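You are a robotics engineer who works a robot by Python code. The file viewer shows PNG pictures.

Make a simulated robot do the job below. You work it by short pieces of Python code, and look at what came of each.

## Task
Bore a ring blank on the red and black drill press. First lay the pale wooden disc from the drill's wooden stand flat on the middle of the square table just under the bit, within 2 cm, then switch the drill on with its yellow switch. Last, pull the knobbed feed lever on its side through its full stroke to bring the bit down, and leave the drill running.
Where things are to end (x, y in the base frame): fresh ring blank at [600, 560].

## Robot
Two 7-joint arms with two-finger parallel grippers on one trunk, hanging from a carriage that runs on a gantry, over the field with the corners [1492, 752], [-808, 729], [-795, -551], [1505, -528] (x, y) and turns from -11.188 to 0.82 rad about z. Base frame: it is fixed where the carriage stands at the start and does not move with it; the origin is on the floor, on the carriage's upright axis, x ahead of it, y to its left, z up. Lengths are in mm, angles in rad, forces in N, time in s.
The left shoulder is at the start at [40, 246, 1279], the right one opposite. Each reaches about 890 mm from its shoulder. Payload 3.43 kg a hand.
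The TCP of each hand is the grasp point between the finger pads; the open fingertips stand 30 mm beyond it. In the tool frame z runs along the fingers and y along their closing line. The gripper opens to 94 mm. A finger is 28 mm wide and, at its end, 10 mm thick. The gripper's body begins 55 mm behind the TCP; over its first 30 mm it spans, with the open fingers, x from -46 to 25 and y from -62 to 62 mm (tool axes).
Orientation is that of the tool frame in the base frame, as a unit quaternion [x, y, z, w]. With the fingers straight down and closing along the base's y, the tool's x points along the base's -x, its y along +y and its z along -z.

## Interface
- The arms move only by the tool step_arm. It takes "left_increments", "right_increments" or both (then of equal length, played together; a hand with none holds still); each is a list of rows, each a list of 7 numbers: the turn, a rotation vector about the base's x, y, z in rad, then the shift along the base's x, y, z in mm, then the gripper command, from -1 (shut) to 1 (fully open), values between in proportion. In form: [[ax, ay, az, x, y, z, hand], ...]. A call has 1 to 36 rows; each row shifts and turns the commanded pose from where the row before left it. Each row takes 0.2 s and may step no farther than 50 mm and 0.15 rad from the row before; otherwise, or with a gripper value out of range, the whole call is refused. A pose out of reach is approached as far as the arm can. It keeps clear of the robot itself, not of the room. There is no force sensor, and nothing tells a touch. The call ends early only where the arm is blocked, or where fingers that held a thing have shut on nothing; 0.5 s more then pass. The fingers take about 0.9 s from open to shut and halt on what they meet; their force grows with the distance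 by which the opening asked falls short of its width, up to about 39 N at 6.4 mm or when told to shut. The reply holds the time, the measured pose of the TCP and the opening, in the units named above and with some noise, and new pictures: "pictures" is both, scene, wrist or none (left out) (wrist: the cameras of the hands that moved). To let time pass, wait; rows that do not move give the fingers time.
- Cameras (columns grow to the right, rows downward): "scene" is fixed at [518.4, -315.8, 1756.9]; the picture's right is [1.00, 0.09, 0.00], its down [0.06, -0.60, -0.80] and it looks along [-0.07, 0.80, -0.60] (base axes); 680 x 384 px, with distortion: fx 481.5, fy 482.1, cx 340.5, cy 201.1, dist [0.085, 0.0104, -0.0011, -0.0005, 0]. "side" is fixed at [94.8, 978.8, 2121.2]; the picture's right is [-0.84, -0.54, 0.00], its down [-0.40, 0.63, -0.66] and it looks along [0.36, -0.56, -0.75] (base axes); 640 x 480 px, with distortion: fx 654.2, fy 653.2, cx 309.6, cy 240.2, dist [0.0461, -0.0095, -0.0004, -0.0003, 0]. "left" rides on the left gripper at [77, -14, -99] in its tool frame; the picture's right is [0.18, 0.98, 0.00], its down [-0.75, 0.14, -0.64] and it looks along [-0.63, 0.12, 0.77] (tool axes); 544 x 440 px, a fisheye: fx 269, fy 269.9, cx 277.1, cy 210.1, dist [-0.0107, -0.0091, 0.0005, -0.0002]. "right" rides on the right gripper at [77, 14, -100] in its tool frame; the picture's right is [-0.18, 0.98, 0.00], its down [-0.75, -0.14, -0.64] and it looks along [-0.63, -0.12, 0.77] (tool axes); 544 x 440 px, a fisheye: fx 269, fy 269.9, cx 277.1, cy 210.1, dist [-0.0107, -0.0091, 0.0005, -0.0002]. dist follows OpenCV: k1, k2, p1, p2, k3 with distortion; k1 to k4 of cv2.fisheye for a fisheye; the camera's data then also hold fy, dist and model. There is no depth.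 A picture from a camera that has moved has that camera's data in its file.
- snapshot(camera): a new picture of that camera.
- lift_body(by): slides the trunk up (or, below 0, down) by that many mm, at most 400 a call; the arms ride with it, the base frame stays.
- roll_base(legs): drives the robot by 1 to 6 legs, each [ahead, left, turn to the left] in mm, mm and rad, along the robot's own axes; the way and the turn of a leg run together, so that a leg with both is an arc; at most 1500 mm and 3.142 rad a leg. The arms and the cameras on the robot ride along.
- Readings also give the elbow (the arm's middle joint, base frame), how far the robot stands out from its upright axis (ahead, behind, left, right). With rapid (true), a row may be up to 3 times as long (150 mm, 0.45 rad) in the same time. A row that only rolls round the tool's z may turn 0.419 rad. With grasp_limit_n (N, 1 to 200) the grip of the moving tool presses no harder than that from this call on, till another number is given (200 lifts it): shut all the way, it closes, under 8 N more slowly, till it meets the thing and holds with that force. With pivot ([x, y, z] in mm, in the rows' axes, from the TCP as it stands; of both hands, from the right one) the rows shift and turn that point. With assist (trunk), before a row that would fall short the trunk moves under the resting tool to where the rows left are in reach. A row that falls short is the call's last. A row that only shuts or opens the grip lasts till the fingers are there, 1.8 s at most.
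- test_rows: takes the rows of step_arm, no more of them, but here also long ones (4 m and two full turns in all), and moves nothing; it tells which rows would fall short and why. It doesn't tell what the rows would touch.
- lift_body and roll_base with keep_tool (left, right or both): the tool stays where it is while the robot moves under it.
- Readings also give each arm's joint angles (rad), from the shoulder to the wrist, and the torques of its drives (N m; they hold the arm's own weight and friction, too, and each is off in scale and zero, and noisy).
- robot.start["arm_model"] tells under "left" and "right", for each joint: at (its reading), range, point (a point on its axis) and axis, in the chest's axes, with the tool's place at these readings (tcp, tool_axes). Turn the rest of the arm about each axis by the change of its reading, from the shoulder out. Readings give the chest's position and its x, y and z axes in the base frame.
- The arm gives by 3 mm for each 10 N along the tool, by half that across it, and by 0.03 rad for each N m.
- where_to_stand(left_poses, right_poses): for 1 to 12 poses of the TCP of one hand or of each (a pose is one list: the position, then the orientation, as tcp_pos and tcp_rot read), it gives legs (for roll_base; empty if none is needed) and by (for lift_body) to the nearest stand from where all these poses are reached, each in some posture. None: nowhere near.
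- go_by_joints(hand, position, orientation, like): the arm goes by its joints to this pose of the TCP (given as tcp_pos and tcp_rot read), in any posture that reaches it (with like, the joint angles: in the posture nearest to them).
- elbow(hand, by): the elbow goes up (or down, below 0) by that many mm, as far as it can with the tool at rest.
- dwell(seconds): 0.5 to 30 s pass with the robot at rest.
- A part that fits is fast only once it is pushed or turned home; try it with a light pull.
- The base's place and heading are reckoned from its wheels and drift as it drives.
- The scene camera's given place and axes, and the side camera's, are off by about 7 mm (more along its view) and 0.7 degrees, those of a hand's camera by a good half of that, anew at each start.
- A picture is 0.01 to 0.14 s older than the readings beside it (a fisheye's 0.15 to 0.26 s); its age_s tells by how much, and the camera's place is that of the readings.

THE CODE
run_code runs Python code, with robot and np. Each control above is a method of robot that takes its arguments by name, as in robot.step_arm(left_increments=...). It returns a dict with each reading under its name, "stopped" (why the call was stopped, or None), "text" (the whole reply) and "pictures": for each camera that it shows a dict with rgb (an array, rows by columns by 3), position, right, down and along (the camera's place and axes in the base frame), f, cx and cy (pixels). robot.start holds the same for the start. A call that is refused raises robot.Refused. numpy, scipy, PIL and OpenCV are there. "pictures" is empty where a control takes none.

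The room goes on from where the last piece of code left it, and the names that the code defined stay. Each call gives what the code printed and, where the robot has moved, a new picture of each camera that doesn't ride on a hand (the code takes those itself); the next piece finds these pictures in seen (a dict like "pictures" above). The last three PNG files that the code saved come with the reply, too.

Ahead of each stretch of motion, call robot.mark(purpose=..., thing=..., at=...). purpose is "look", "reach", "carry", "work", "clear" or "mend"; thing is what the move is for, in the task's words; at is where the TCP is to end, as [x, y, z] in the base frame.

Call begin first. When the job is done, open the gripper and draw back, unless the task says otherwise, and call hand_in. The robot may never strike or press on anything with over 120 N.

Request:
begin()

```text
The code runs in /workdir/runs/start0.
clock: 0.0
left_tcp_pos: [294.8, 446.4, 1000.4]
left_tcp_rot: [0.0, 1.0, -0.001, 0.001]
left_width: 93.9
left_joint angles: [0.113, 1.857, -0.36, 2.285, -1.206, 0.063, 2.229]
left_joint torques: [7.92, 14.63, 7.37, -1.96, -0.03, 0.06, 0.09]
left_elbow: [59.4, 573.5, 1368.3]
right_tcp_pos: [391.5, 1.2, 1447.7]
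right_tcp_rot: [-0.001, 1.0, 0.001, 0.0]
right_width: 94.1
right_joint angles: [2.615, 0.059, -2.251, 1.208, 1.461, 2.011, -0.888]
right_joint torques: [17.06, 3.47, 4.64, -6.92, -0.08, 0.0, 0.03]
right_elbow: [225.4, -241.5, 1564.2]
trunk travel left (down, up): [-512.0, 269.0]
robot x, y, heading: [-1.5, -2.5, -0.002]
stands out: [498.0, 94.0, 654.0, 323.0]
chest position: [0.4, 1.0, 1279.4]
chest axes: [[1.0, 0.0, 0.0], [0.0, 1.0, 0.0], [0.0, 0.0, 1.0]]
at 0 s; pictures: scene, side
```

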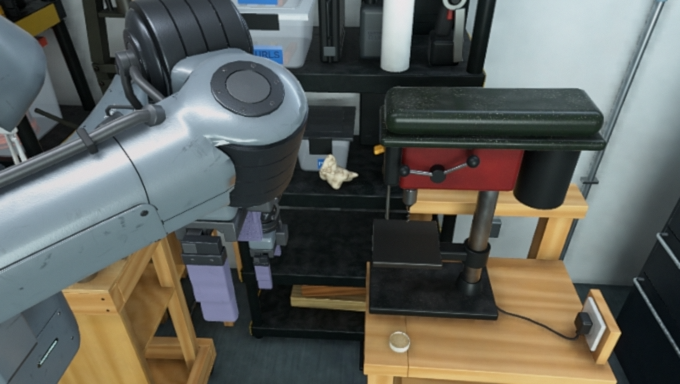

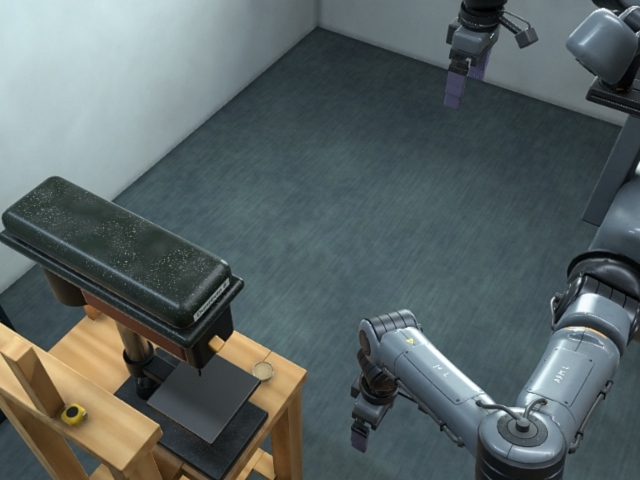

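```python
import cv2, json
from PIL import Image
print(robot.start.keys())
print(robot.start['text'])
print(robot.start['arm_model'])
P0=robot.start['pictures']
for k,v in P0.items():
    print(k,{a:b for a,b in v.items() if a!='rgb'})
def crop(p,box,s,name):
    im=Image.fromarray(p['rgb'] if isinstance(p,dict) else p).crop(box)
    im=im.resize((im.width*s,im.height*s),Image.BICUBIC); im.save(name)
crop(P0['scene'],(340,70,640,384),4,'a.png')
crop(P0['side'],(0,160,330,480),4,'b.png')
```

```text
dict_keys(['stopped', 'text', 'clock', 'left_tcp_pos', 'left_tcp_rot', 'left_width', 'left_joint angles', 'left_joint torques', 'left_elbow', 'right_tcp_pos', 'right_tcp_rot', 'right_width', 'right_joint angles', 'right_joint torques', 'right_elbow', 'trunk travel left (down, up)', 'robot x, y, heading', 'stands out', 'chest position', 'chest axes', 'pictures', 'arm_model'])
clock: 0.0
left_tcp_pos: [294.8, 446.4, 1000.4]
left_tcp_rot: [0.0, 1.0, -0.001, 0.001]
left_width: 93.9
left_joint angles: [0.113, 1.857, -0.36, 2.285, -1.206, 0.063, 2.229]
left_joint torques: [7.92, 14.63, 7.37, -1.96, -0.03, 0.06, 0.09]
left_elbow: [59.4, 573.5, 1368.3]
right_tcp_pos: [391.5, 1.2, 1447.7]
right_tcp_rot: [-0.001, 1.0, 0.001, 0.0]
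right_width: 94.1
right_joint angles: [2.615, 0.059, -2.251, 1.208, 1.461, 2.011, -0.888]
right_joint torques: [17.06, 3.47, 4.64, -6.92, -0.08, 0.0, 0.03]
right_elbow: [225.4, -241.5, 1564.2]
trunk travel left (down, up): [-512.0, 269.0]
robot x, y, heading: [-1.5, -2.5, -0.002]
stands out: [498.0, 94.0, 654.0, 323.0]
chest position: [0.4, 1.0, 1279.4]
chest axes: [[1.0, 0.0, 0.0], [0.0, 1.0, 0.0], [0.0, 0.0, 1.0]]
{'left': {'at': [0.11414, 1.85773, -0.35936, 2.28533, -1.20515, 0.06283, 2.22861], 'range': [[-1.15192, 2.96706], [-0.40143, 2.56563], [-2.56563, 2.56563], [0.03491, 2.51327], [-1.46608, 1.46608], [-2.00713, 2.00713], [-3.00197, 3.00197]], 'point': [[40.0, 173.2, 0.0], [40.0, 246.2, 0.0], [36.7, 343.7, 28.6], [59.4, 574.2, 88.1], [291.5, 442.3, -10.9], [294.5, 446.2, -88.9], [294.5, 446.2, -143.9]], 'axis': [[0.0, -1.0, 0.0], [0.9935, 0.0, 0.1139], [0.0322, -0.9591, -0.2811], [-0.2471, 0.2649, -0.9321], [-0.6103, -0.7897, -0.0627], [-0.7912, 0.6115, -0.0001], [0.0, 0.0001, 1.0]], 'slides': [False, False, False, False, False, False, False], 'tcp': [294.5, 446.2, -278.9], 'tool_axes': [[-1.0, 0.0001, 0.0], [0.0001, 1.0, -0.0001], [0.0, -0.0001, -1.0]]}, 'right': {'at': [2.6145, 0.05917, -2.2513, 1.20847, 1.45997, 2.00992, -0.88837], 'range': [[-1.15192, 2.96706], [-0.40143, 2.56563], [-2.56563, 2.56563], [0.03491, 2.51327], [-1.46608, 1.46608], [-2.00713, 2.00713], [-3.00197, 3.00197]], 'point': [[40.0, -173.2, 0.0], [40.0, -246.2, 0.0], [91.0, -252.2, 87.7], [227.9, -242.0, 283.7], [436.7, -52.9, 325.3], [392.1, 2.0, 358.5], [392.0, 2.0, 303.5]], 'axis': [[0.0, -1.0, 0.0], [0.8643, 0.0, -0.503], [0.5021, -0.0592, 0.8628], [-0.653, 0.6281, 0.4232], [0.2686, -0.3303, 0.9048], [-0.776, -0.6308, 0.0001], [-0.0005, 0.0005, -1.0]], 'slides': [False, False, False, False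, False, False, False], 'tcp': [392.0, 2.1, 168.5], 'tool_axes': [[-1.0, -0.0001, 0.0005], [-0.0001, 1.0, 0.0005], [-0.0005, 0.0005, -1.0]]}}
scene {'position': array([ 518.4, -315.8, 1756.9]), 'right': array([0.9958, 0.0917, 0.    ]), 'down': array([ 0.055 , -0.5968, -0.8005]), 'along': array([-0.0734,  0.7972, -0.5993]), 'f': 481.5, 'cx': 340.5, 'cy': 201.1, 'fy': 482.1, 'dist': array([ 0.085 ,  0.0104, -0.0011, -0.0005,  0.    ]), 'model': 'radial', 'age_s': 0.031}
right {'position': array([ 314.3,   16.8, 1547.1]), 'right': array([1.845e-01, 9.828e-01, 1.000e-04]), 'down': array([ 0.7541, -0.1416,  0.6413]), 'along': array([ 0.6303, -0.1183, -0.7673]), 'f': 269.0, 'cx': 277.1, 'cy': 210.1, 'fy': 269.9, 'dist': array([-0.0107, -0.0091,  0.0005, -0.0002]), 'model': 'fisheye', 'age_s': 0.253}
left {'position': array([ 216.8,  432.1, 1098.7]), 'right': array([-0.183 ,  0.9831,  0.0019]), 'down': array([0.7536, 0.1391, 0.6424]), 'along': array([ 0.6312,  0.119 , -0.7664]), 'f': 269.0, 'cx': 277.1, 'cy': 210.1, 'fy': 269.9, 'dist': array([-0.0107, -0.0091,  0.0005, -0.0002]), 'model': 'fisheye', 'age_s': 0.191}
side {'position': array([  94.8,  978.8, 2121.2]), 'right': array([-0.8418, -0.5398,  0.    ]), 'down': array([-0.4034,  0.629 , -0.6646]), 'along': array([ 0.3587, -0.5594, -0.7472]), 'f': 654.2, 'cx': 309.6, 'cy': 240.2, 'fy': 653.2, 'dist': array([ 0.0461, -0.0095, -0.0004, -0.0003,  0.    ]), 'model': 'radial', 'age_s': 0.017}
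at 0 s; pictures: a.png, b.png
```

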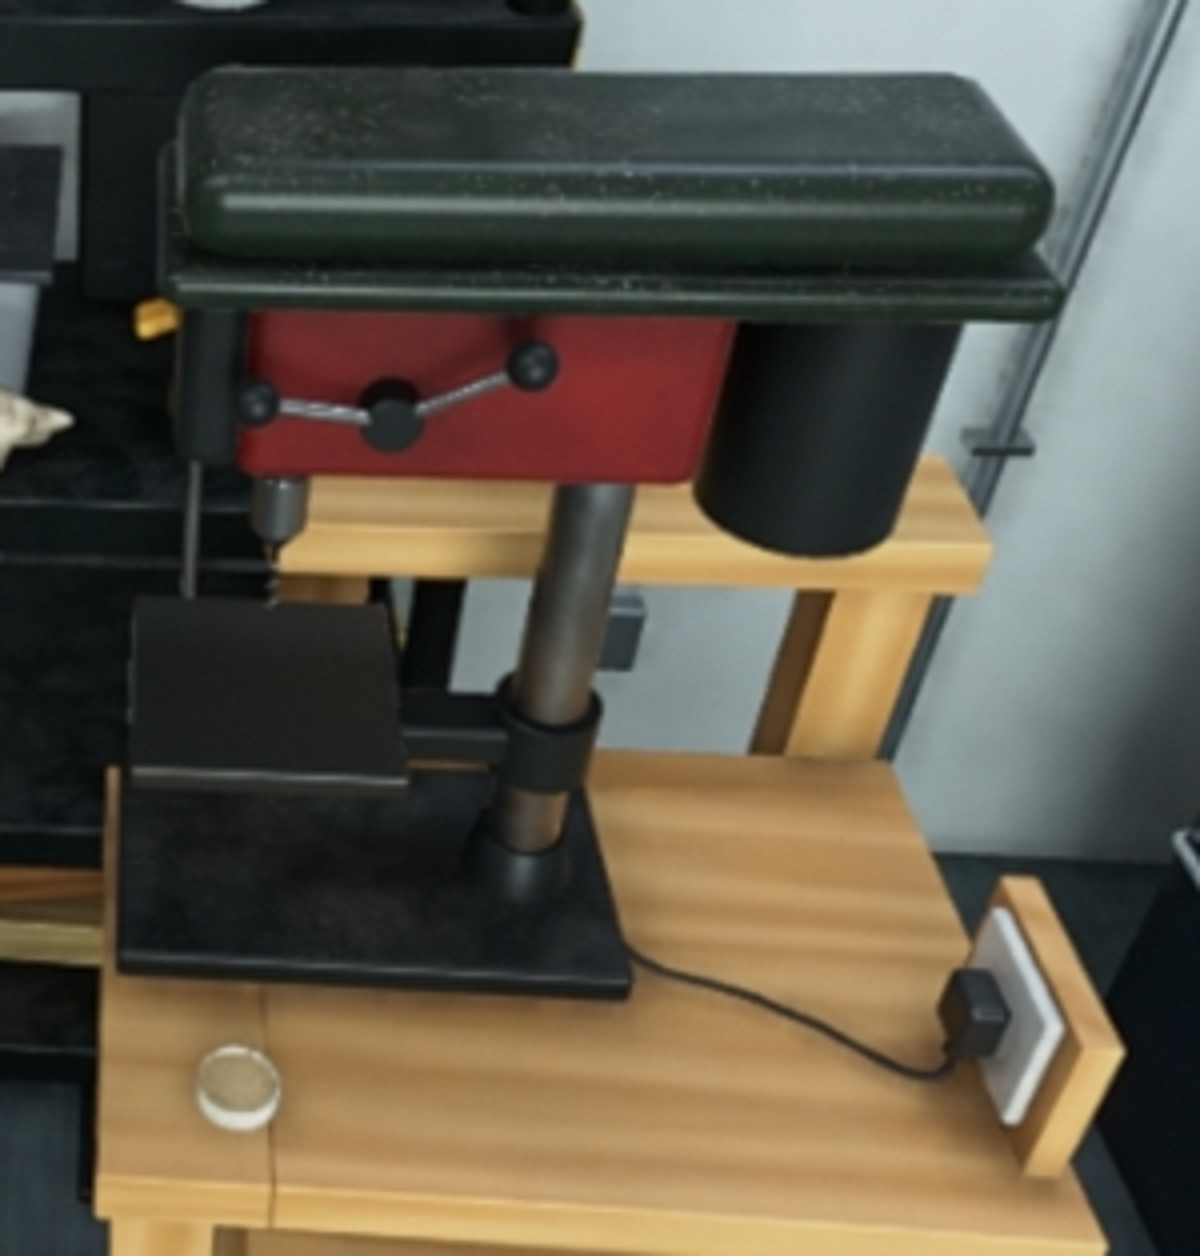

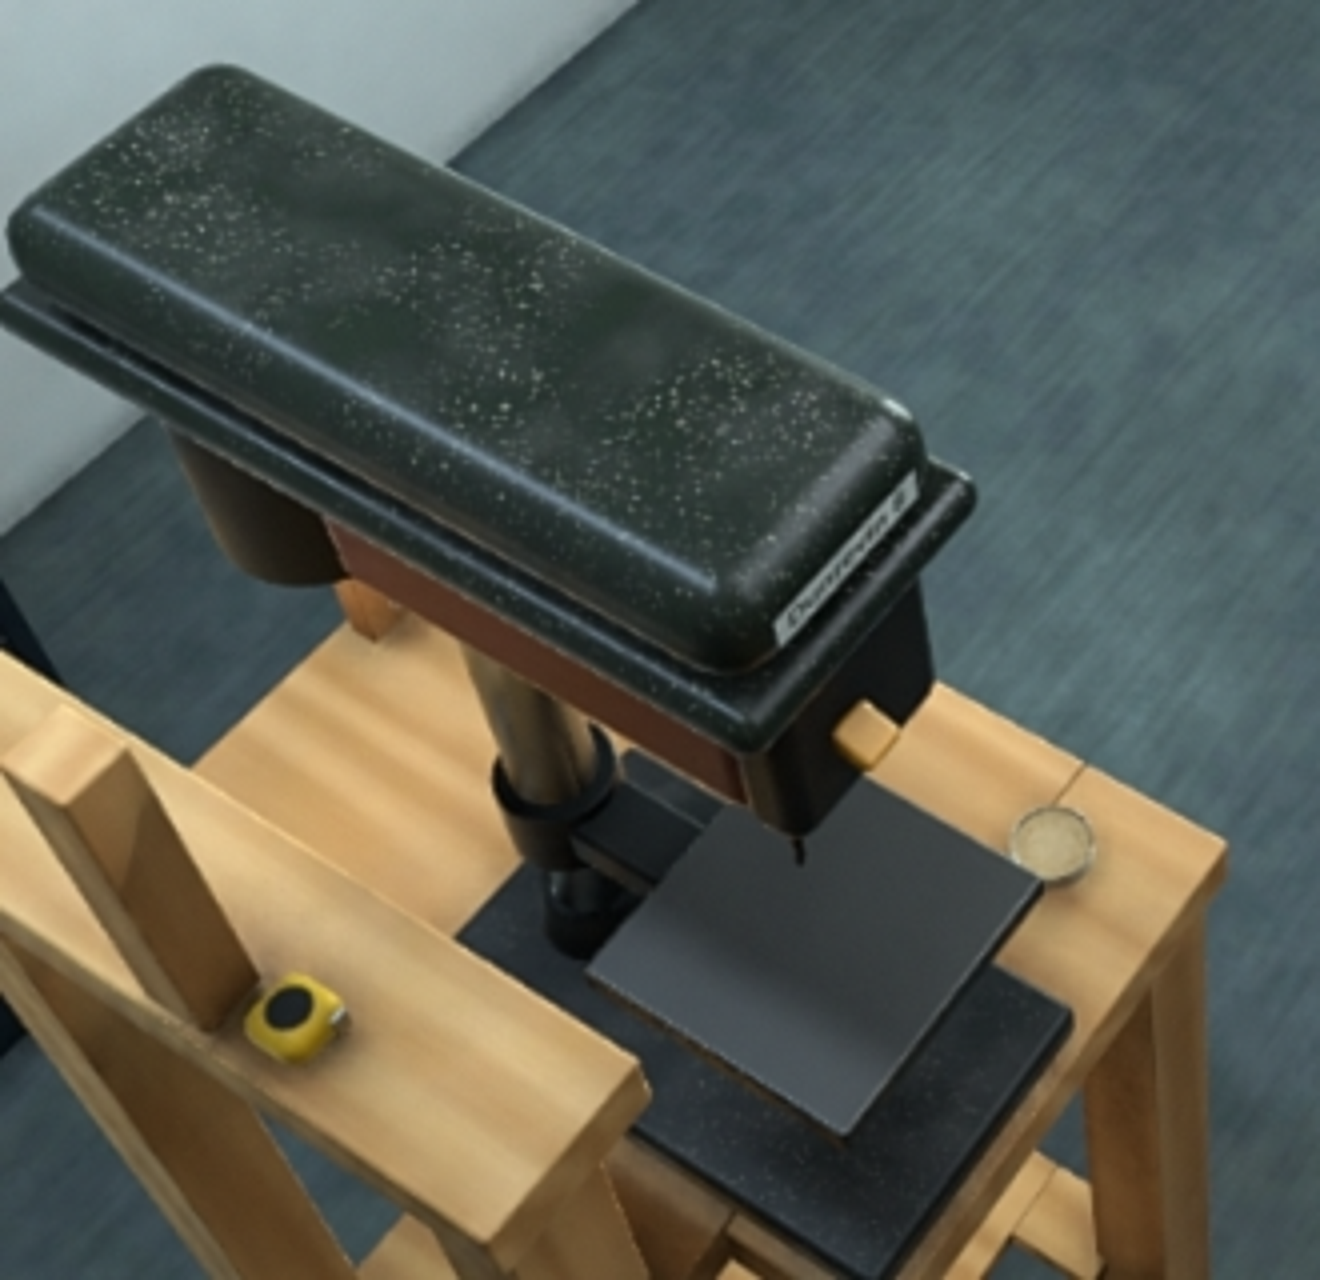

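```python
crop(P0['left'],(0,0,544,440),2,'a.png')
crop(P0['right'],(0,0,544,440),2,'b.png')
crop(P0['scene'],(0,0,680,384),2,'c.png')
```

```text
at 0 s; pictures: a.png, b.png, c.png
```

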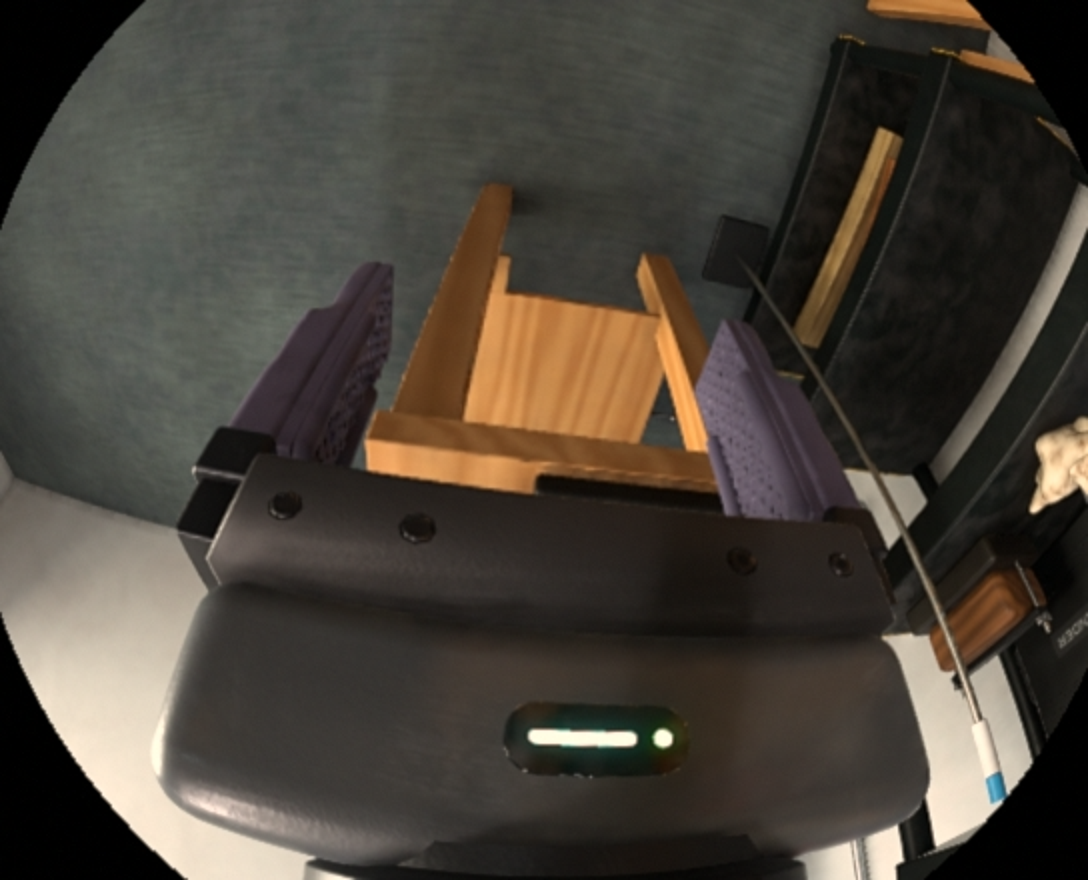

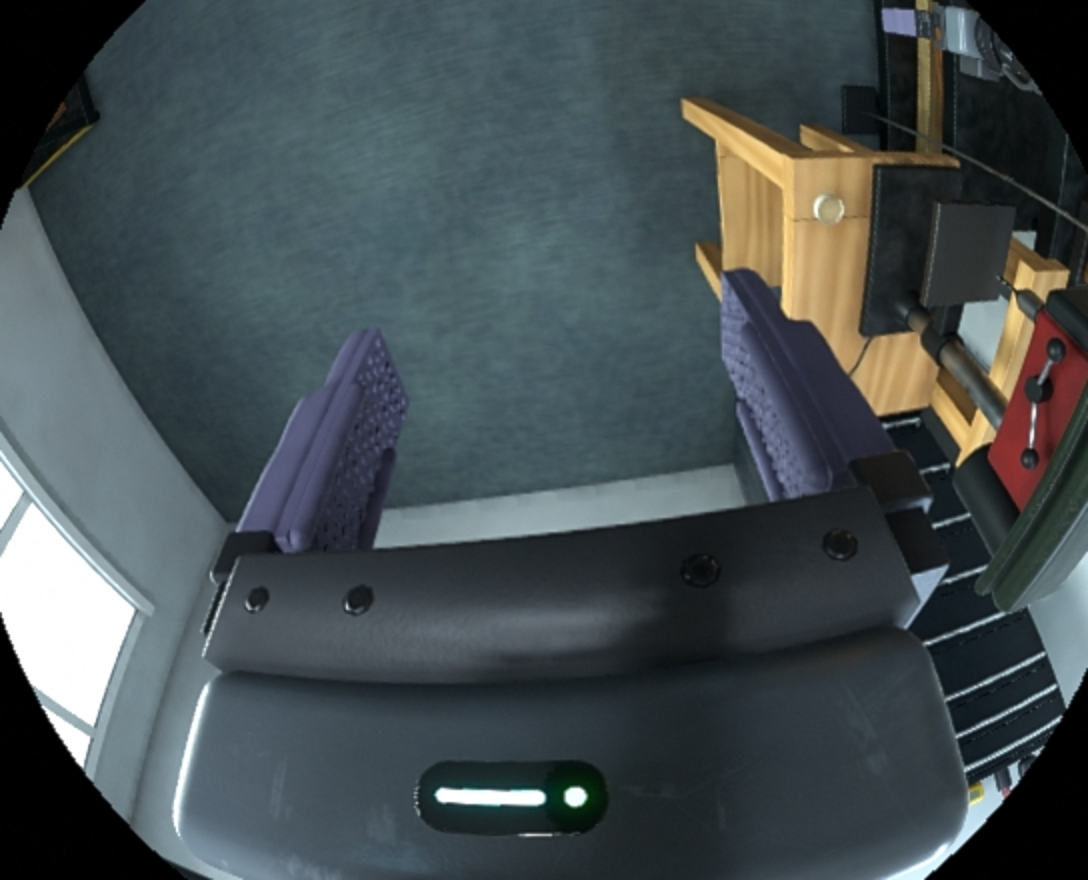

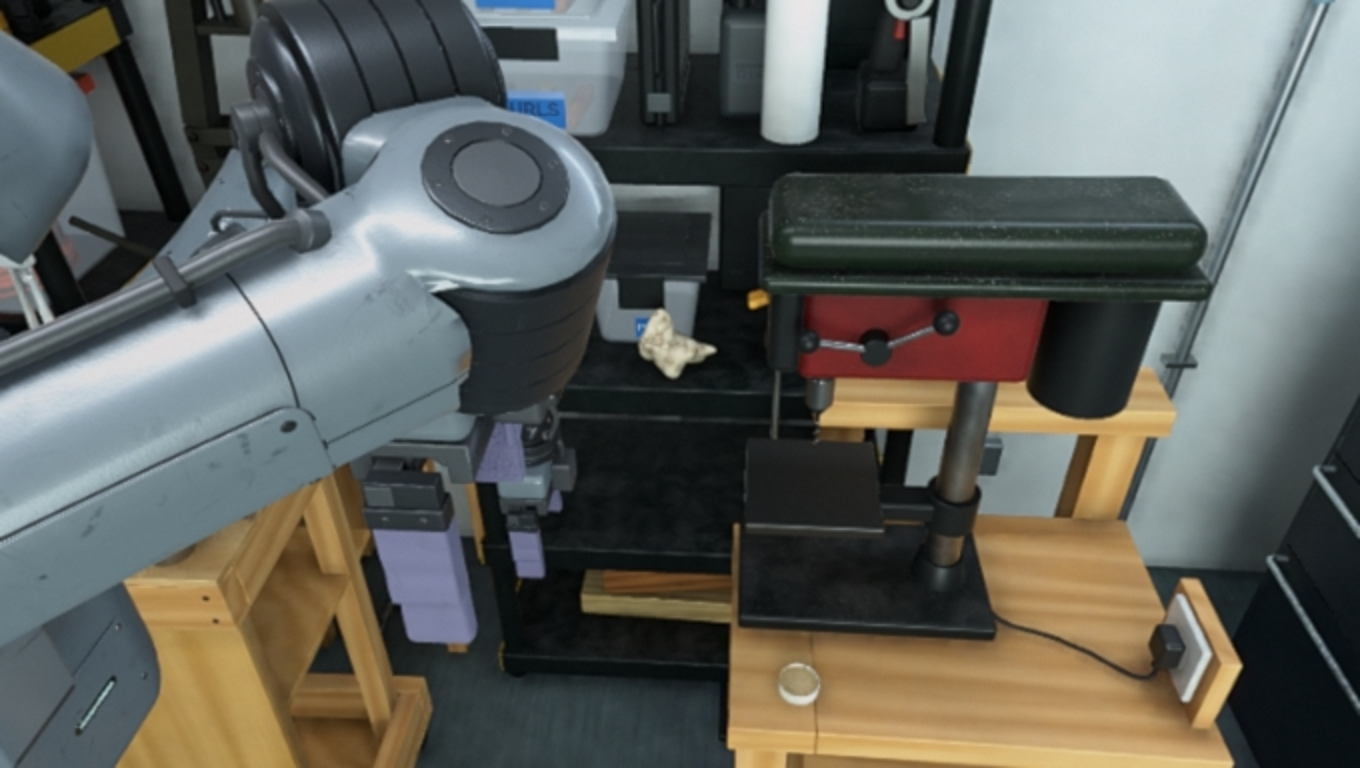

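```python
from scipy.spatial.transform import Rotation as Rot, Slerp
from scipy.optimize import least_squares
np.set_printoptions(precision=3,suppress=True,linewidth=150)
def K(p): return np.array([[p['f'],0,p['cx']],[0,p['fy'],p['cy']],[0,0,1.]])
def RM(p): return np.array([p['right'],p['down'],p['along']]).T
def ray(p,uv):
    a=np.array([[uv]],float)
    if p['model']=='fisheye':
        xd=(uv[0]-p['cx'])/p['f']; yd=(uv[1]-p['cy'])/p['fy']; td=np.hypot(xd,yd); t=td; k=p['dist']
        for i in range(30): t=td/(1+k[0]*t**2+k[1]*t**4+k[2]*t**6+k[3]*t**8)
        d=np.array([np.sin(t)*xd/td,np.sin(t)*yd/td,np.cos(t)])
    else:
        n=cv2.undistortPoints(a,K(p),np.array(p['dist']))[0,0]; d=np.array([n[0],n[1],1])
    d=RM(p)@d
    return np.array(p['position'],float),d/np.linalg.norm(d)
def proj(p,X):
    c=RM(p).T@(np.array(X,float)-p['position'])
    if p['model']=='fisheye':
        r=np.hypot(c[0],c[1]); t=np.arctan2(r,c[2]); k=p['dist']; td=t*(1+k[0]*t**2+k[1]*t**4+k[2]*t**6+k[3]*t**8)
        return np.array([p['cx']+p['f']*td*c[0]/r,p['cy']+p['fy']*td*c[1]/r])
    return cv2.projectPoints(c[None],np.zeros(3),np.zeros(3),K(p),np.array(p['dist']))[0].ravel()
def tri(obs):
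    A=np.zeros((3,3));b=np.zeros(3)
    for p,uv in obs:
        o,d=ray(p,uv);M=np.eye(3)-np.outer(d,d);A+=M;b+=M@o
    X=np.linalg.solve(A,b)
    return X,[np.round(proj(p,X)-uv,1) for p,uv in obs]
def onz(p,uv,z,ax=2):
    o,d=ray(p,uv);return o+d*(z-o[ax])/d[ax]
def avg(cam,n=6):
    ps=[robot.snapshot(camera=cam)['pictures'][cam] for i in range(n)]
    p=dict(ps[-1]);p['rgb']=np.mean([q['rgb'] for q in ps],0).round().astype(np.uint8)
    for k in ['position','right','down','along']: p[k]=np.mean([q[k] for q in ps],0)
    return p
from PIL import ImageDraw
def gcrop(p,box,s,name,step=10,gamma=1,pts=None):
    rgb=(255*(p['rgb']/255.)**gamma).astype(np.uint8)
    im=Image.fromarray(rgb).crop(box); im=im.resize((im.width*s,im.height*s),Image.BICUBIC)
    d=ImageDraw.Draw(im)
    for u in range((box[0]//step+1)*step,box[2],step):
        x=(u-box[0]+.5)*s; d.line([(x,0),(x,8)],fill=(255,255,0)); d.text((x+2,8),str(u),fill=(255,255,0))
        for v in range((box[1]//step+1)*step,box[3],step):
            y=(v-box[1]+.5)*s; d.ellipse([x-1,y-1,x+1,y+1],fill=(0,255,255))
    for v in range((box[1]//step+1)*step,box[3],step):
        y=(v-box[1]+.5)*s; d.line([(0,y),(8,y)],fill=(255,255,0)); d.text((10,y-5),str(v),fill=(255,255,0))
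    for X in (pts if pts is not None else []):
        u,v=proj(p,X); x=(u-box[0]+.5)*s;y=(v-box[1]+.5)*s; d.ellipse([x-2,y-2,x+2,y+2],fill=(255,0,255))
    im.save(name)
S=avg('scene');D=avg('side');R0=avg('right')
gcrop(S,(360,130,500,280),8,'a.png',gamma=.6)
gcrop(D,(140,320,315,460),7,'b.png',gamma=.7)
gcrop(R0,(390,70,544,260),7,'c.png',gamma=.6)
```

```text
at 0 s; pictures: a.png, b.png, c.png
```

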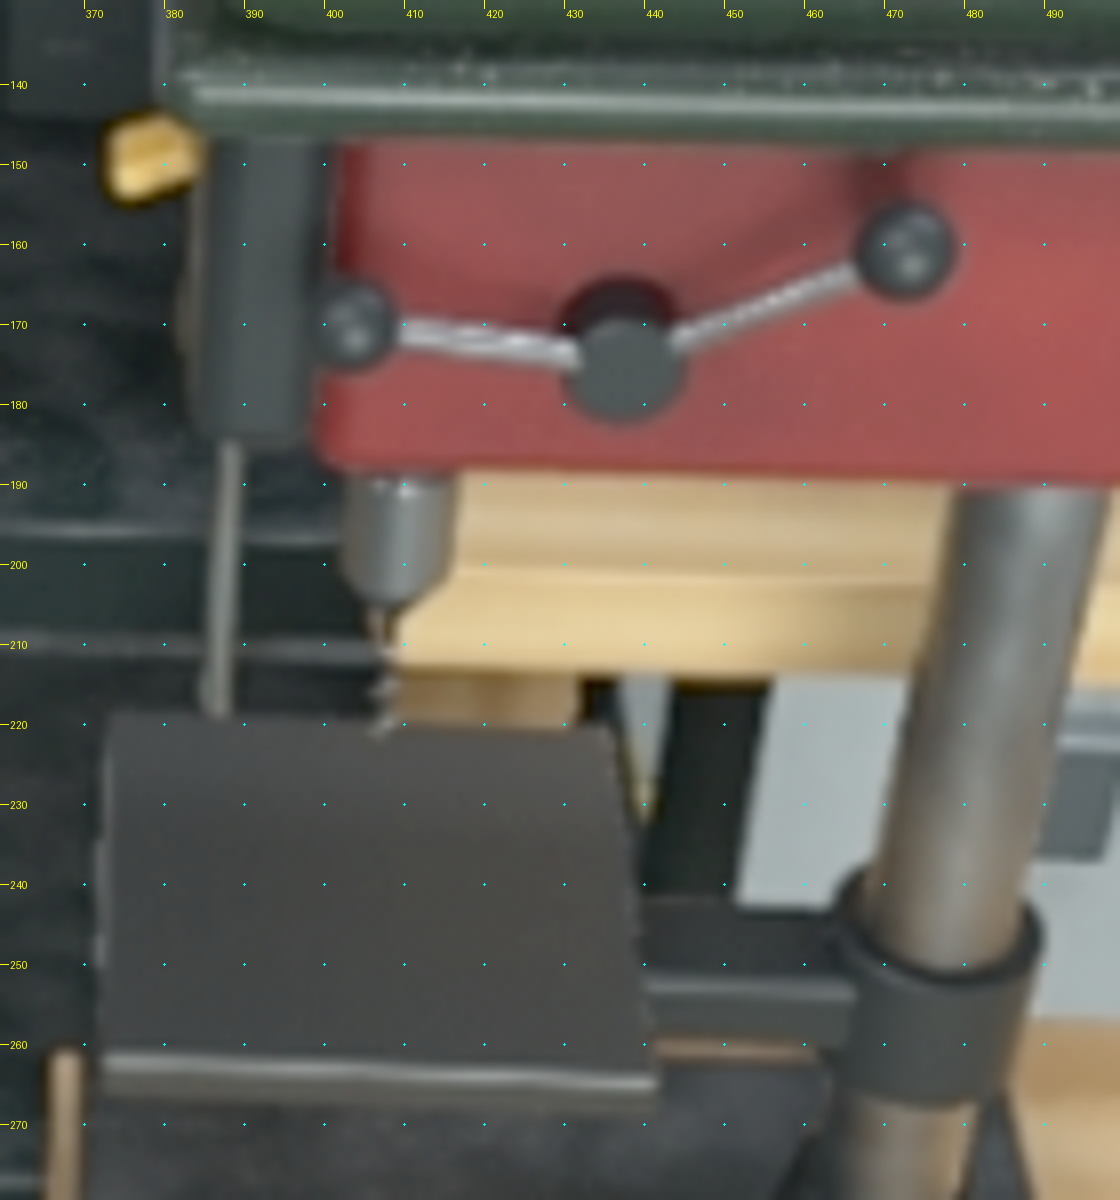

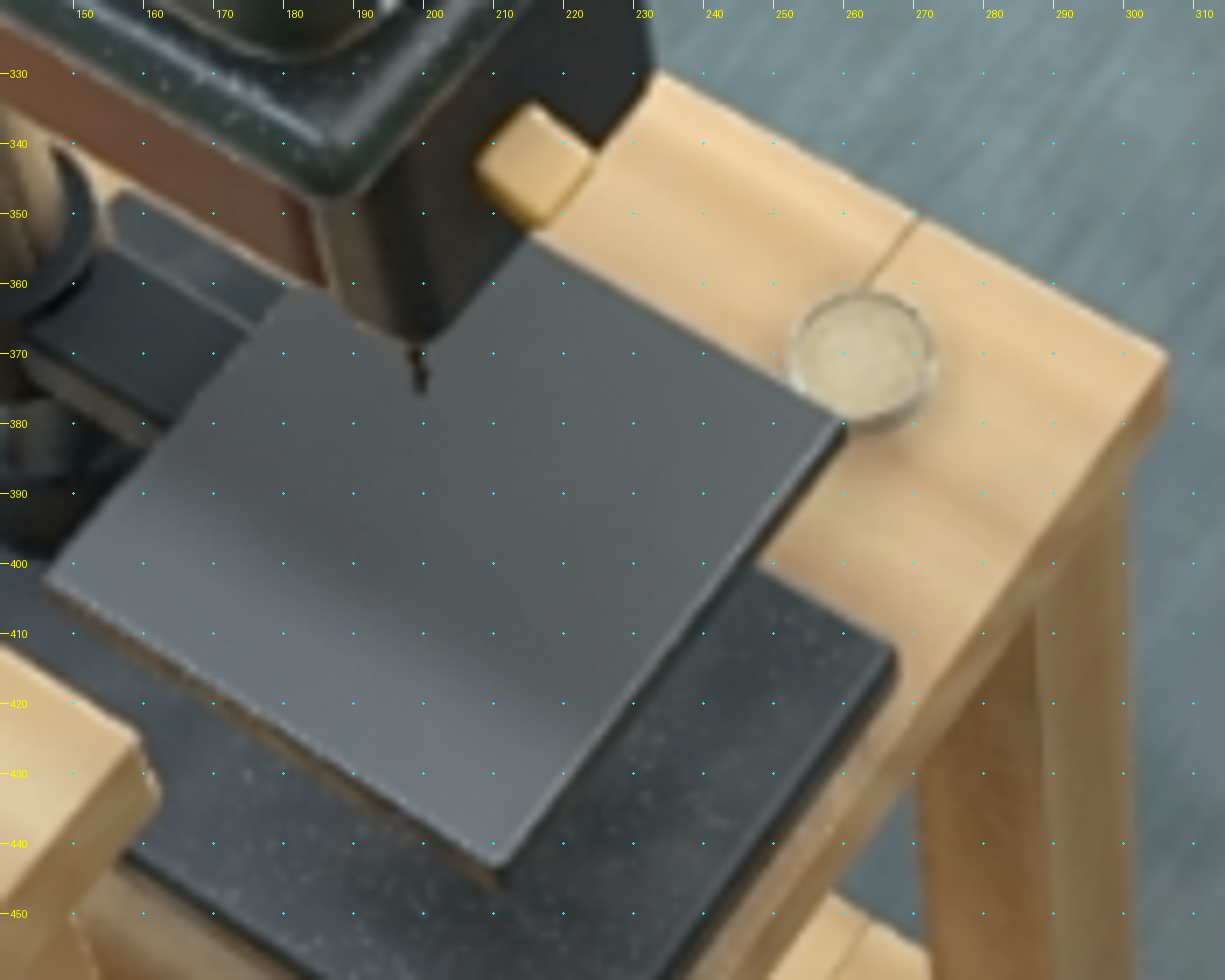

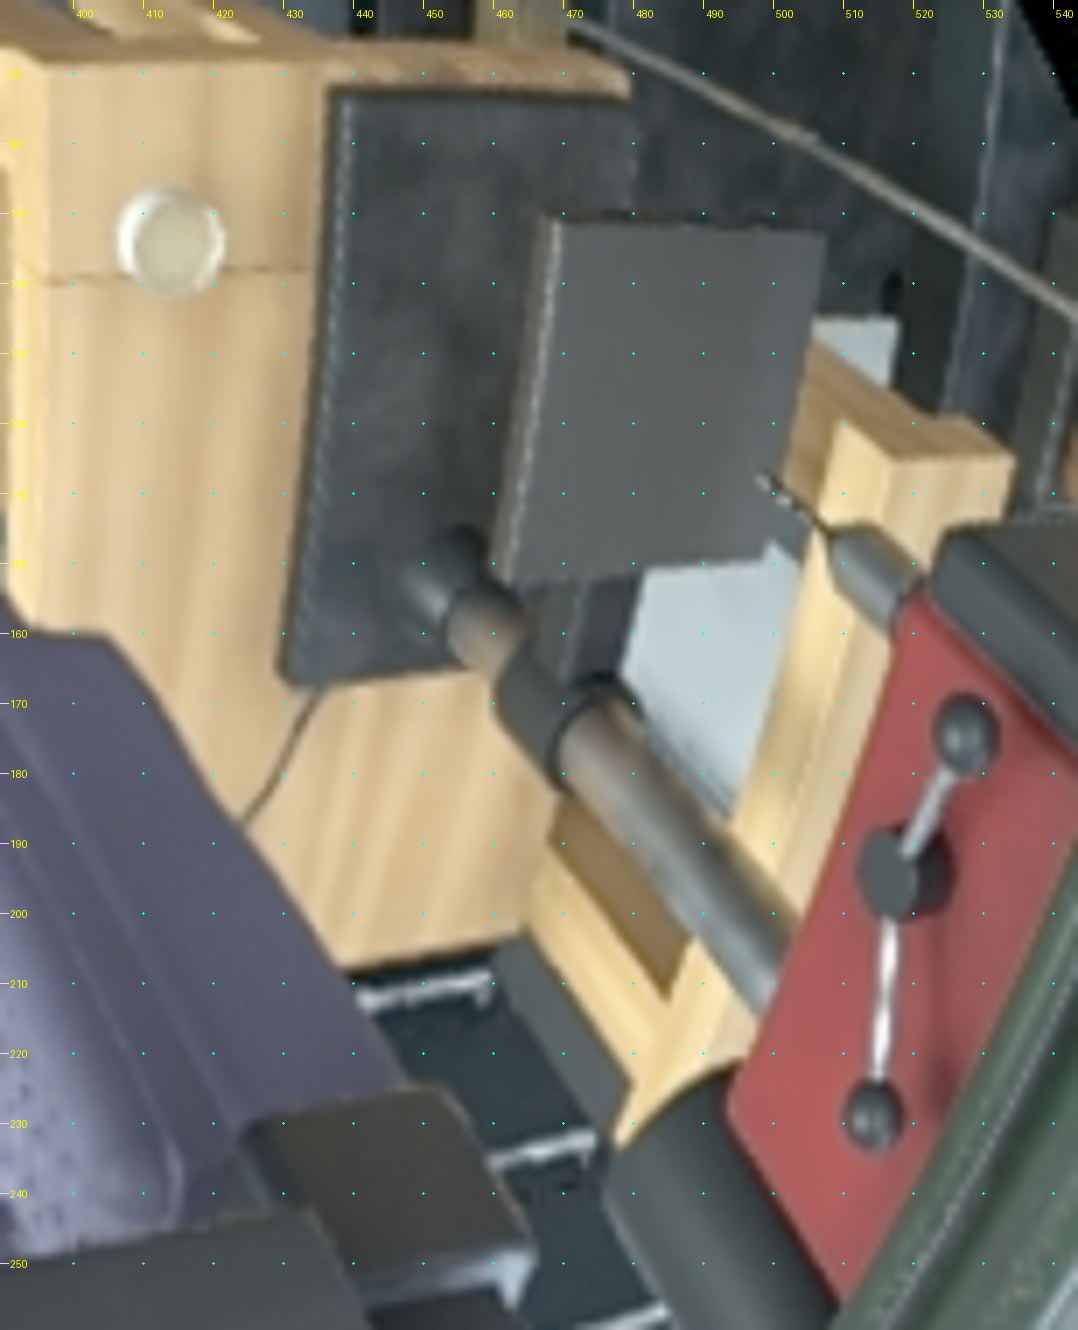

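```python
gcrop(S,(355,290,510,384),8,'a.png',gamma=.8)
obs={
'tab_nn':[(S,(372,262)),(D,(260,380.3)),(R0,(469,101.2))],
'tab_np':[(S,(373.3,218.3)),(D,(210.5,443.3)),(R0,(507.3,103))],
'tab_pp':[(S,(436,220.8)),(D,(146,402)),(R0,(498.5,149.3))],
'tab_pn':[(S,(441.7,264.8)),(R0,(462.3,153))],
'bit':[(S,(407,221.5)),(D,(199.7,376)),(R0,(498,138))],
'disc':[(S,(399.2,340.3)),(D,(262.7,370.3)),(R0,(414.5,104.8))],
'k1':[(S,(403.5,170.3)),(R0,(527.6,174.5))],
'k2':[(S,(472.7,160.8)),(R0,(514.3,228.7))],
'hub':[(S,(437.3,175.7)),(R0,(516.5,194.8))],
'stand':[(S,(363.7,364)),(D,(306.3,370.3)),(R0,(396,78.5))],
'sw':[(S,(378,148.5)),(D,(216.3,342.5))],
'base':[(S,(369.3,307.8)),(D,(267,412.5)),(R0,(439,83.5))],
}
for k,o in obs.items(): print(k,*tri(o))
```

```text
tab_nn [521.312 483.739 978.698] [array([1.8, 2.9]), array([2.7, 0.6]), array([3. , 0.9])]
tab_np [520.036 638.183 982.371] [array([2.3, 2.8]), array([3.2, 0.9]), array([2.8, 0.8])]
tab_pp [675.027 640.004 982.05 ] [array([1.4, 3.6]), array([2.6, 1.1]), array([3. , 1.6])]
tab_pn [667.878 469.17  997.127] [array([-1.4,  3.2]), array([2.1, 1.7])]
bit [ 599.099  562.795 1039.137] [array([2.5, 3.1]), array([2.5, 0.4]), array([3.1, 0.3])]
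disc [589.847 393.061 823.049] [array([0.3, 3.3]), array([2.2, 0.6]), array([2.9, 1.6])]
k1 [ 566.828  460.168 1247.333] [array([-0.4,  3.2]), array([2.4, 1.6])]
k2 [ 692.24   464.066 1269.91 ] [array([-0.6,  4.7]), array([2.9, 2.2])]
hub [ 633.062  472.804 1229.112] [array([-0.6,  3.8]), array([2.5, 1.8])]
stand [510.069 334.277 810.308] [array([-0.3,  2.5]), array([2.6, 1. ]), array([2.4, 2.2])]
sw [ 521.782  577.658 1233.36 ] [array([ 2.6, -1.1]), array([3.3, 1.7])]
base [518.755 474.87  831.866] [array([0.9, 3. ]), array([2.7, 0.7]), array([2.9, 1.4])]
at 0 s; pictures: a.png
```

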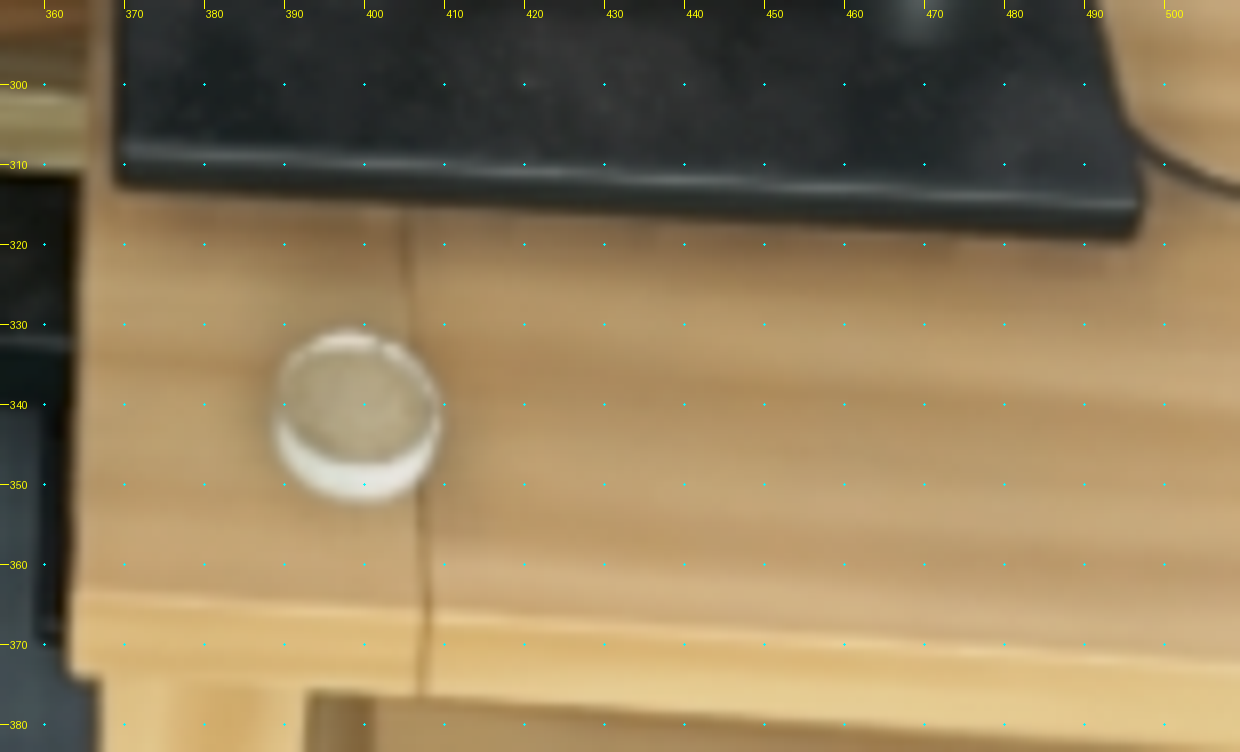

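```python
def tips(pos,q,w):
    Rm=Rot.from_quat(q).as_matrix(); out=[]
    for sy in (-1,1):
        for t in (0,10):
            for sx in (-14,14): out.append(np.array(pos)+Rm@np.array([sx,sy*(w/2+t),30]))
    return out
st=robot.start
TL=tips(st['left_tcp_pos'],st['left_tcp_rot'],94);TR=tips(st['right_tcp_pos'],st['right_tcp_rot'],94)
gcrop(S,(170,200,300,335),8,'a.png',gamma=.8,pts=TL+TR)
gcrop(D,(425,0,550,120),8,'b.png',gamma=.7,pts=TL+TR)
gcrop(D,(325,345,425,465),8,'c.png',gamma=.7,pts=TL+TR)
for X in TL+TR: print(X,proj(S,X),proj(D,X))
```

```text
[308.86  399.34  970.522] [275.027 288.646] [378.602 403.319]
[280.86  399.34  970.466] [262.373 287.841] [391.553 410.631]
[308.86  389.34  970.542] [274.088 292.081] [381.089 399.324]
[280.86  389.34  970.486] [261.336 291.266] [394.002 406.57 ]
[308.86  493.34  970.334] [283.16  258.816] [354.087 442.758]
[280.86  493.34  970.278] [271.36 258.1 ] [367.405 450.744]
[308.86  503.34  970.314] [283.958 255.882] [351.351 447.167]
[280.86  503.34  970.258] [272.242 255.175] [364.709 455.231]
[ 405.594  -45.712 1417.606] [240.887 319.714] [467.947  76.191]
[ 377.594  -45.768 1417.606] [209.451 317.728] [482.251  80.935]
[ 405.614  -55.712 1417.586] [237.849 329.037] [470.151  73.527]
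[ 377.614  -55.768 1417.586] [205.783 326.998] [484.411  78.225]
[ 405.406   48.288 1417.794] [264.34  247.285] [446.233 102.442]
[ 377.406   48.232 1417.794] [237.73  245.723] [460.973 107.638]
[ 405.386   58.288 1417.814] [266.401 240.877] [443.811 105.369]
[ 377.386   58.232 1417.814] [240.213 239.352] [458.599 110.617]
at 0 s; pictures: a.png, b.png, c.png
```

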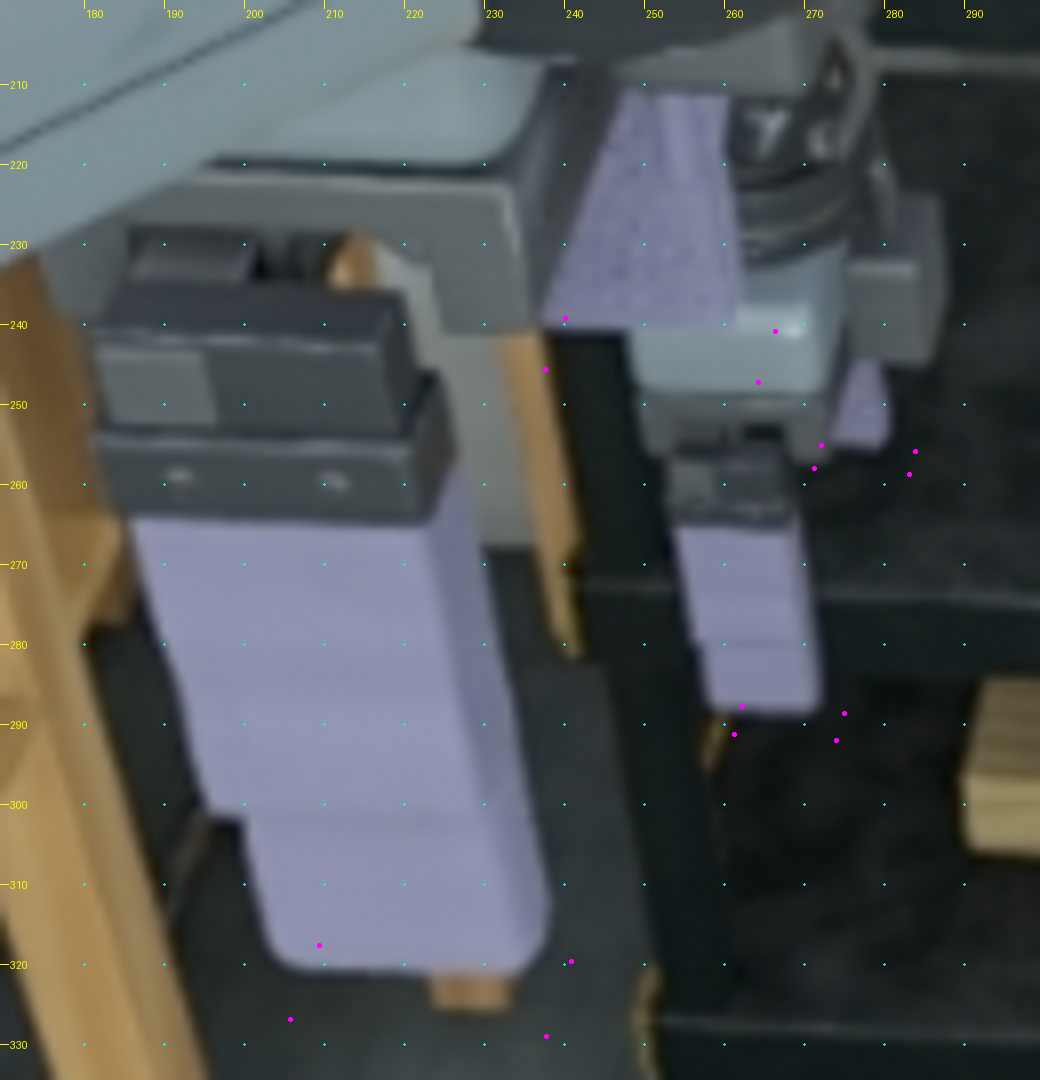

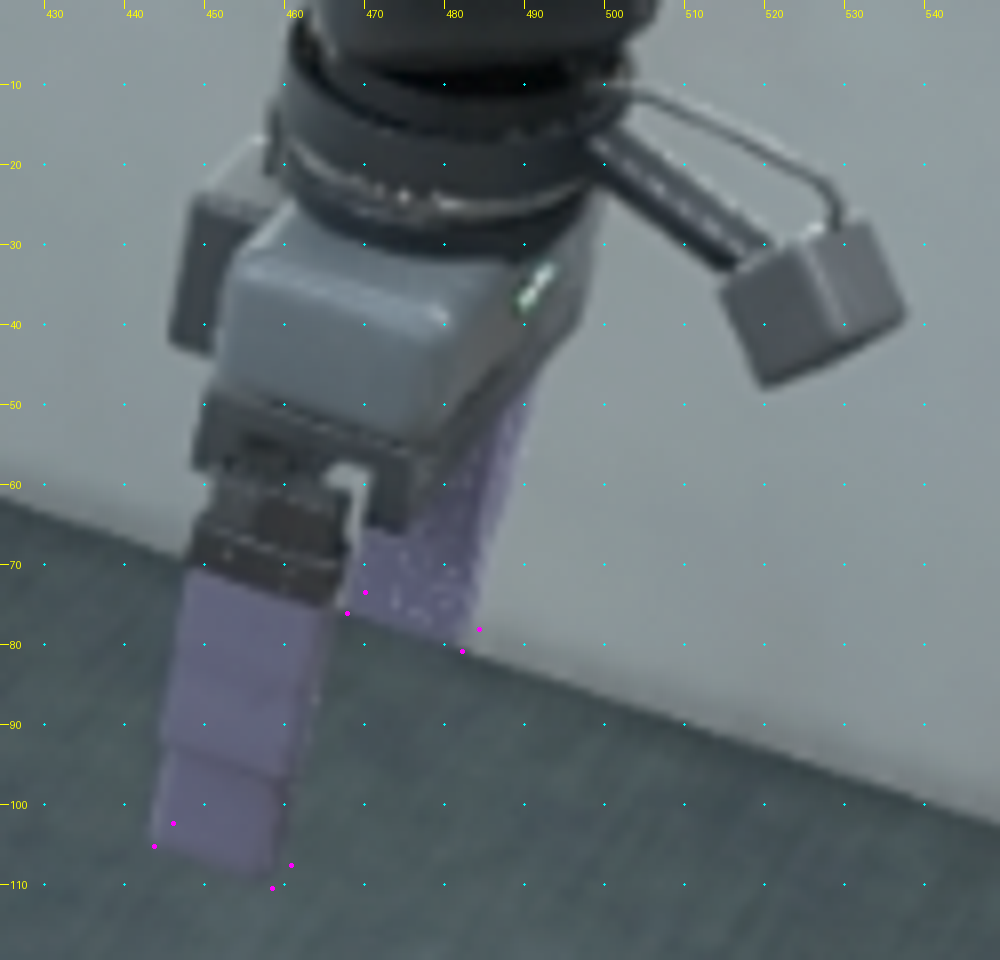

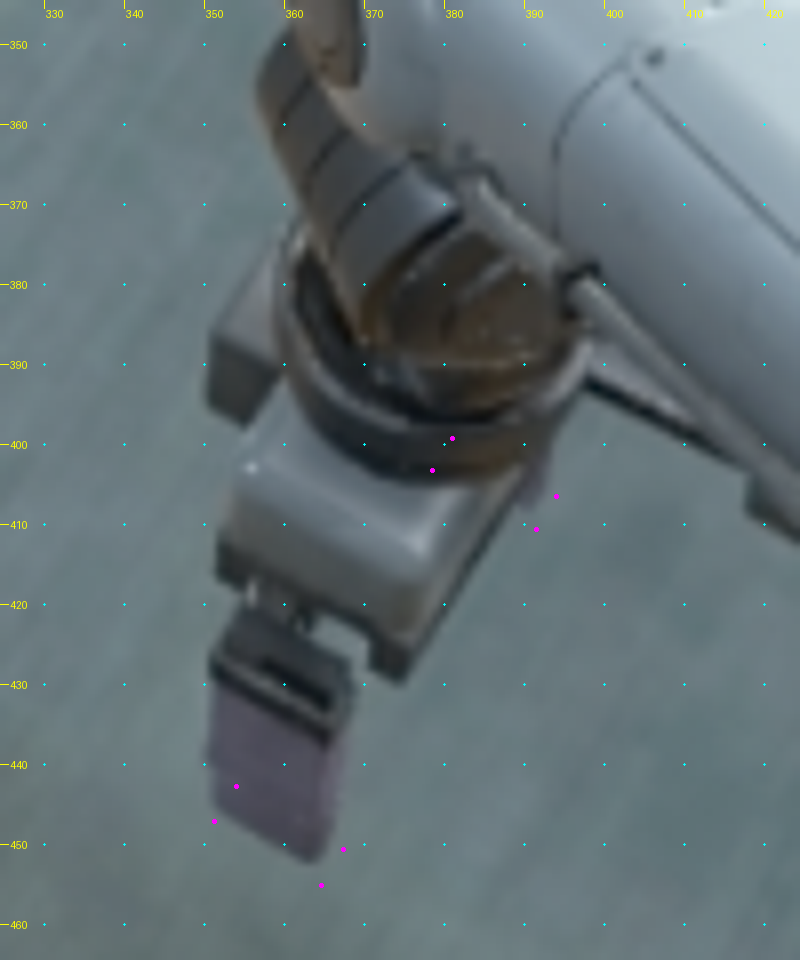

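```python
S['n']='scene';D['n']='side';R0['n']='right'
L0=avg('left');L0['n']='left'
known=[(S,TR[3],(203.7,320.7)),(S,TR[2],(235,322)),(S,TR[5],(236.7,240.5)),(S,TR[4],(262.5,241.5)),
(S,TL[3],(258.5,288.3)),(S,TL[2],(271.5,289)),(S,TL[4],(280.3,256)),
(D,TR[6],(443.2,104.3)),(D,TR[7],(458.2,109.5)),(D,TR[1],(481.7,80.3)),(D,TL[6],(351,445.3)),(D,TL[7],(364,453.3))]
names=['scene','side','left','right']
COR={n:np.zeros(6) for n in names}
def cor(p,c=None):
    c=COR[p['n']] if c is None else c
    q=dict(p);M=RM(p);q['position']=p['position']+M@c[3:];M=M@Rot.from_rotvec(c[:3]).as_matrix()
    q['right'],q['down'],q['along']=M.T;return q
def BA(obs,known,extra=None,verbose=True):
    ks=list(obs);X0=np.array([tri([(cor(p),uv) for p,uv in obs[k]])[0] for k in ks])
    sig={'scene':[.008]*3+[4,4,7],'side':[.008]*3+[4,4,7],'left':[.005]*3+[2.3,2.3,4],'right':[.005]*3+[2.3,2.3,4]}
    def f(x):
        C={n:x[6*i:6*i+6] for i,n in enumerate(names)};X=dict(zip(ks,x[24:].reshape(-1,3)));r=[];ch={}
        def cc(p):
            if id(p) not in ch: ch[id(p)]=cor(p,C[p['n']])
            return ch[id(p)]
        for n in names:r+=list(C[n]/sig[n])
        for k in ks:
            for p,uv in obs[k]: r+=list((proj(cc(p),X[k])-uv)/.7)
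        for p,Y,uv in known: r+=list((proj(cc(p),Y)-uv)/1.2)
        if extra: r+=list(extra(X))
        return np.array(r)
    s=least_squares(f,np.r_[np.concatenate([COR[n] for n in names]),X0.ravel()],loss='soft_l1',x_scale='jac')
    for i,n in enumerate(names):COR[n]=s.x[6*i:6*i+6];print(n,COR[n])
    X=dict(zip(ks,s.x[24:].reshape(-1,3)))
    for k in ks: print(k,X[k].round(1),[tuple((proj(cor(p),X[k])-uv).round(1).tolist()) for p,uv in obs[k]])
    return X
obs['stand'].append((L0,(183,219)))
obs['stand'].pop()
X=BA(obs,known)
gcrop(L0,(160,110,400,280),5,'a.png',gamma=.7,pts=TL+[X['stand'],X['base']])
gcrop(D,(0,160,330,480),4,'b.png',gamma=.6,step=20)
gcrop(S,(350,70,630,330),4,'c.png',gamma=.6,step=20)
```

```text
scene [-0.004  0.008  0.015  0.618  4.848 -4.022]
side [-0.002  0.001 -0.001  0.466  0.223 -1.615]
left [ 0.  0.  0.  0. -0. -0.]
right [-0.008  0.006  0.001  0.621  0.435 -0.217]
tab_nn [525.6 485.  972.2] [(0.2, 0.1), (0.0, -0.1), (0.2, -0.3)]
tab_np [525.  640.3 976.1] [(0.2, 0.1), (0.1, 0.0), (0.2, -0.1)]
tab_pp [681.3 641.4 975.1] [(-0.7, 0.3), (-0.2, -0.1), (0.0, 0.4)]
tab_pn [683.6 487.  973.1] [(0.0, -0.1), (-0.1, -0.0)]
bit [ 603.8  564.4 1032.6] [(0.2, -0.0), (-0.2, -0.2), (0.1, -1.1)]
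disc [594.7 393.5 814.5] [(-0.2, 0.1), (-0.1, -0.0), (0.0, 0.2)]
k1 [ 578.6  477.6 1233. ] [(0.0, -0.3), (-0.3, -0.1)]
k2 [ 707.7  479.9 1257.3] [(-0.0, 0.2), (0.2, 0.1)]
hub [ 647.   490.  1214.4] [(0.0, -0.1), (-0.1, -0.0)]
stand [514.7 334.2 801.9] [(-0.1, -0.2), (0.2, 0.3), (-0.4, 1.1)]
sw [ 529.7  575.1 1222.6] [(1.0, -0.2), (0.5, 0.2)]
base [523.2 476.2 824.1] [(0.0, 0.2), (0.1, 0.0), (0.3, 0.2)]
at 0 s; pictures: a.png, b.png, c.png
```

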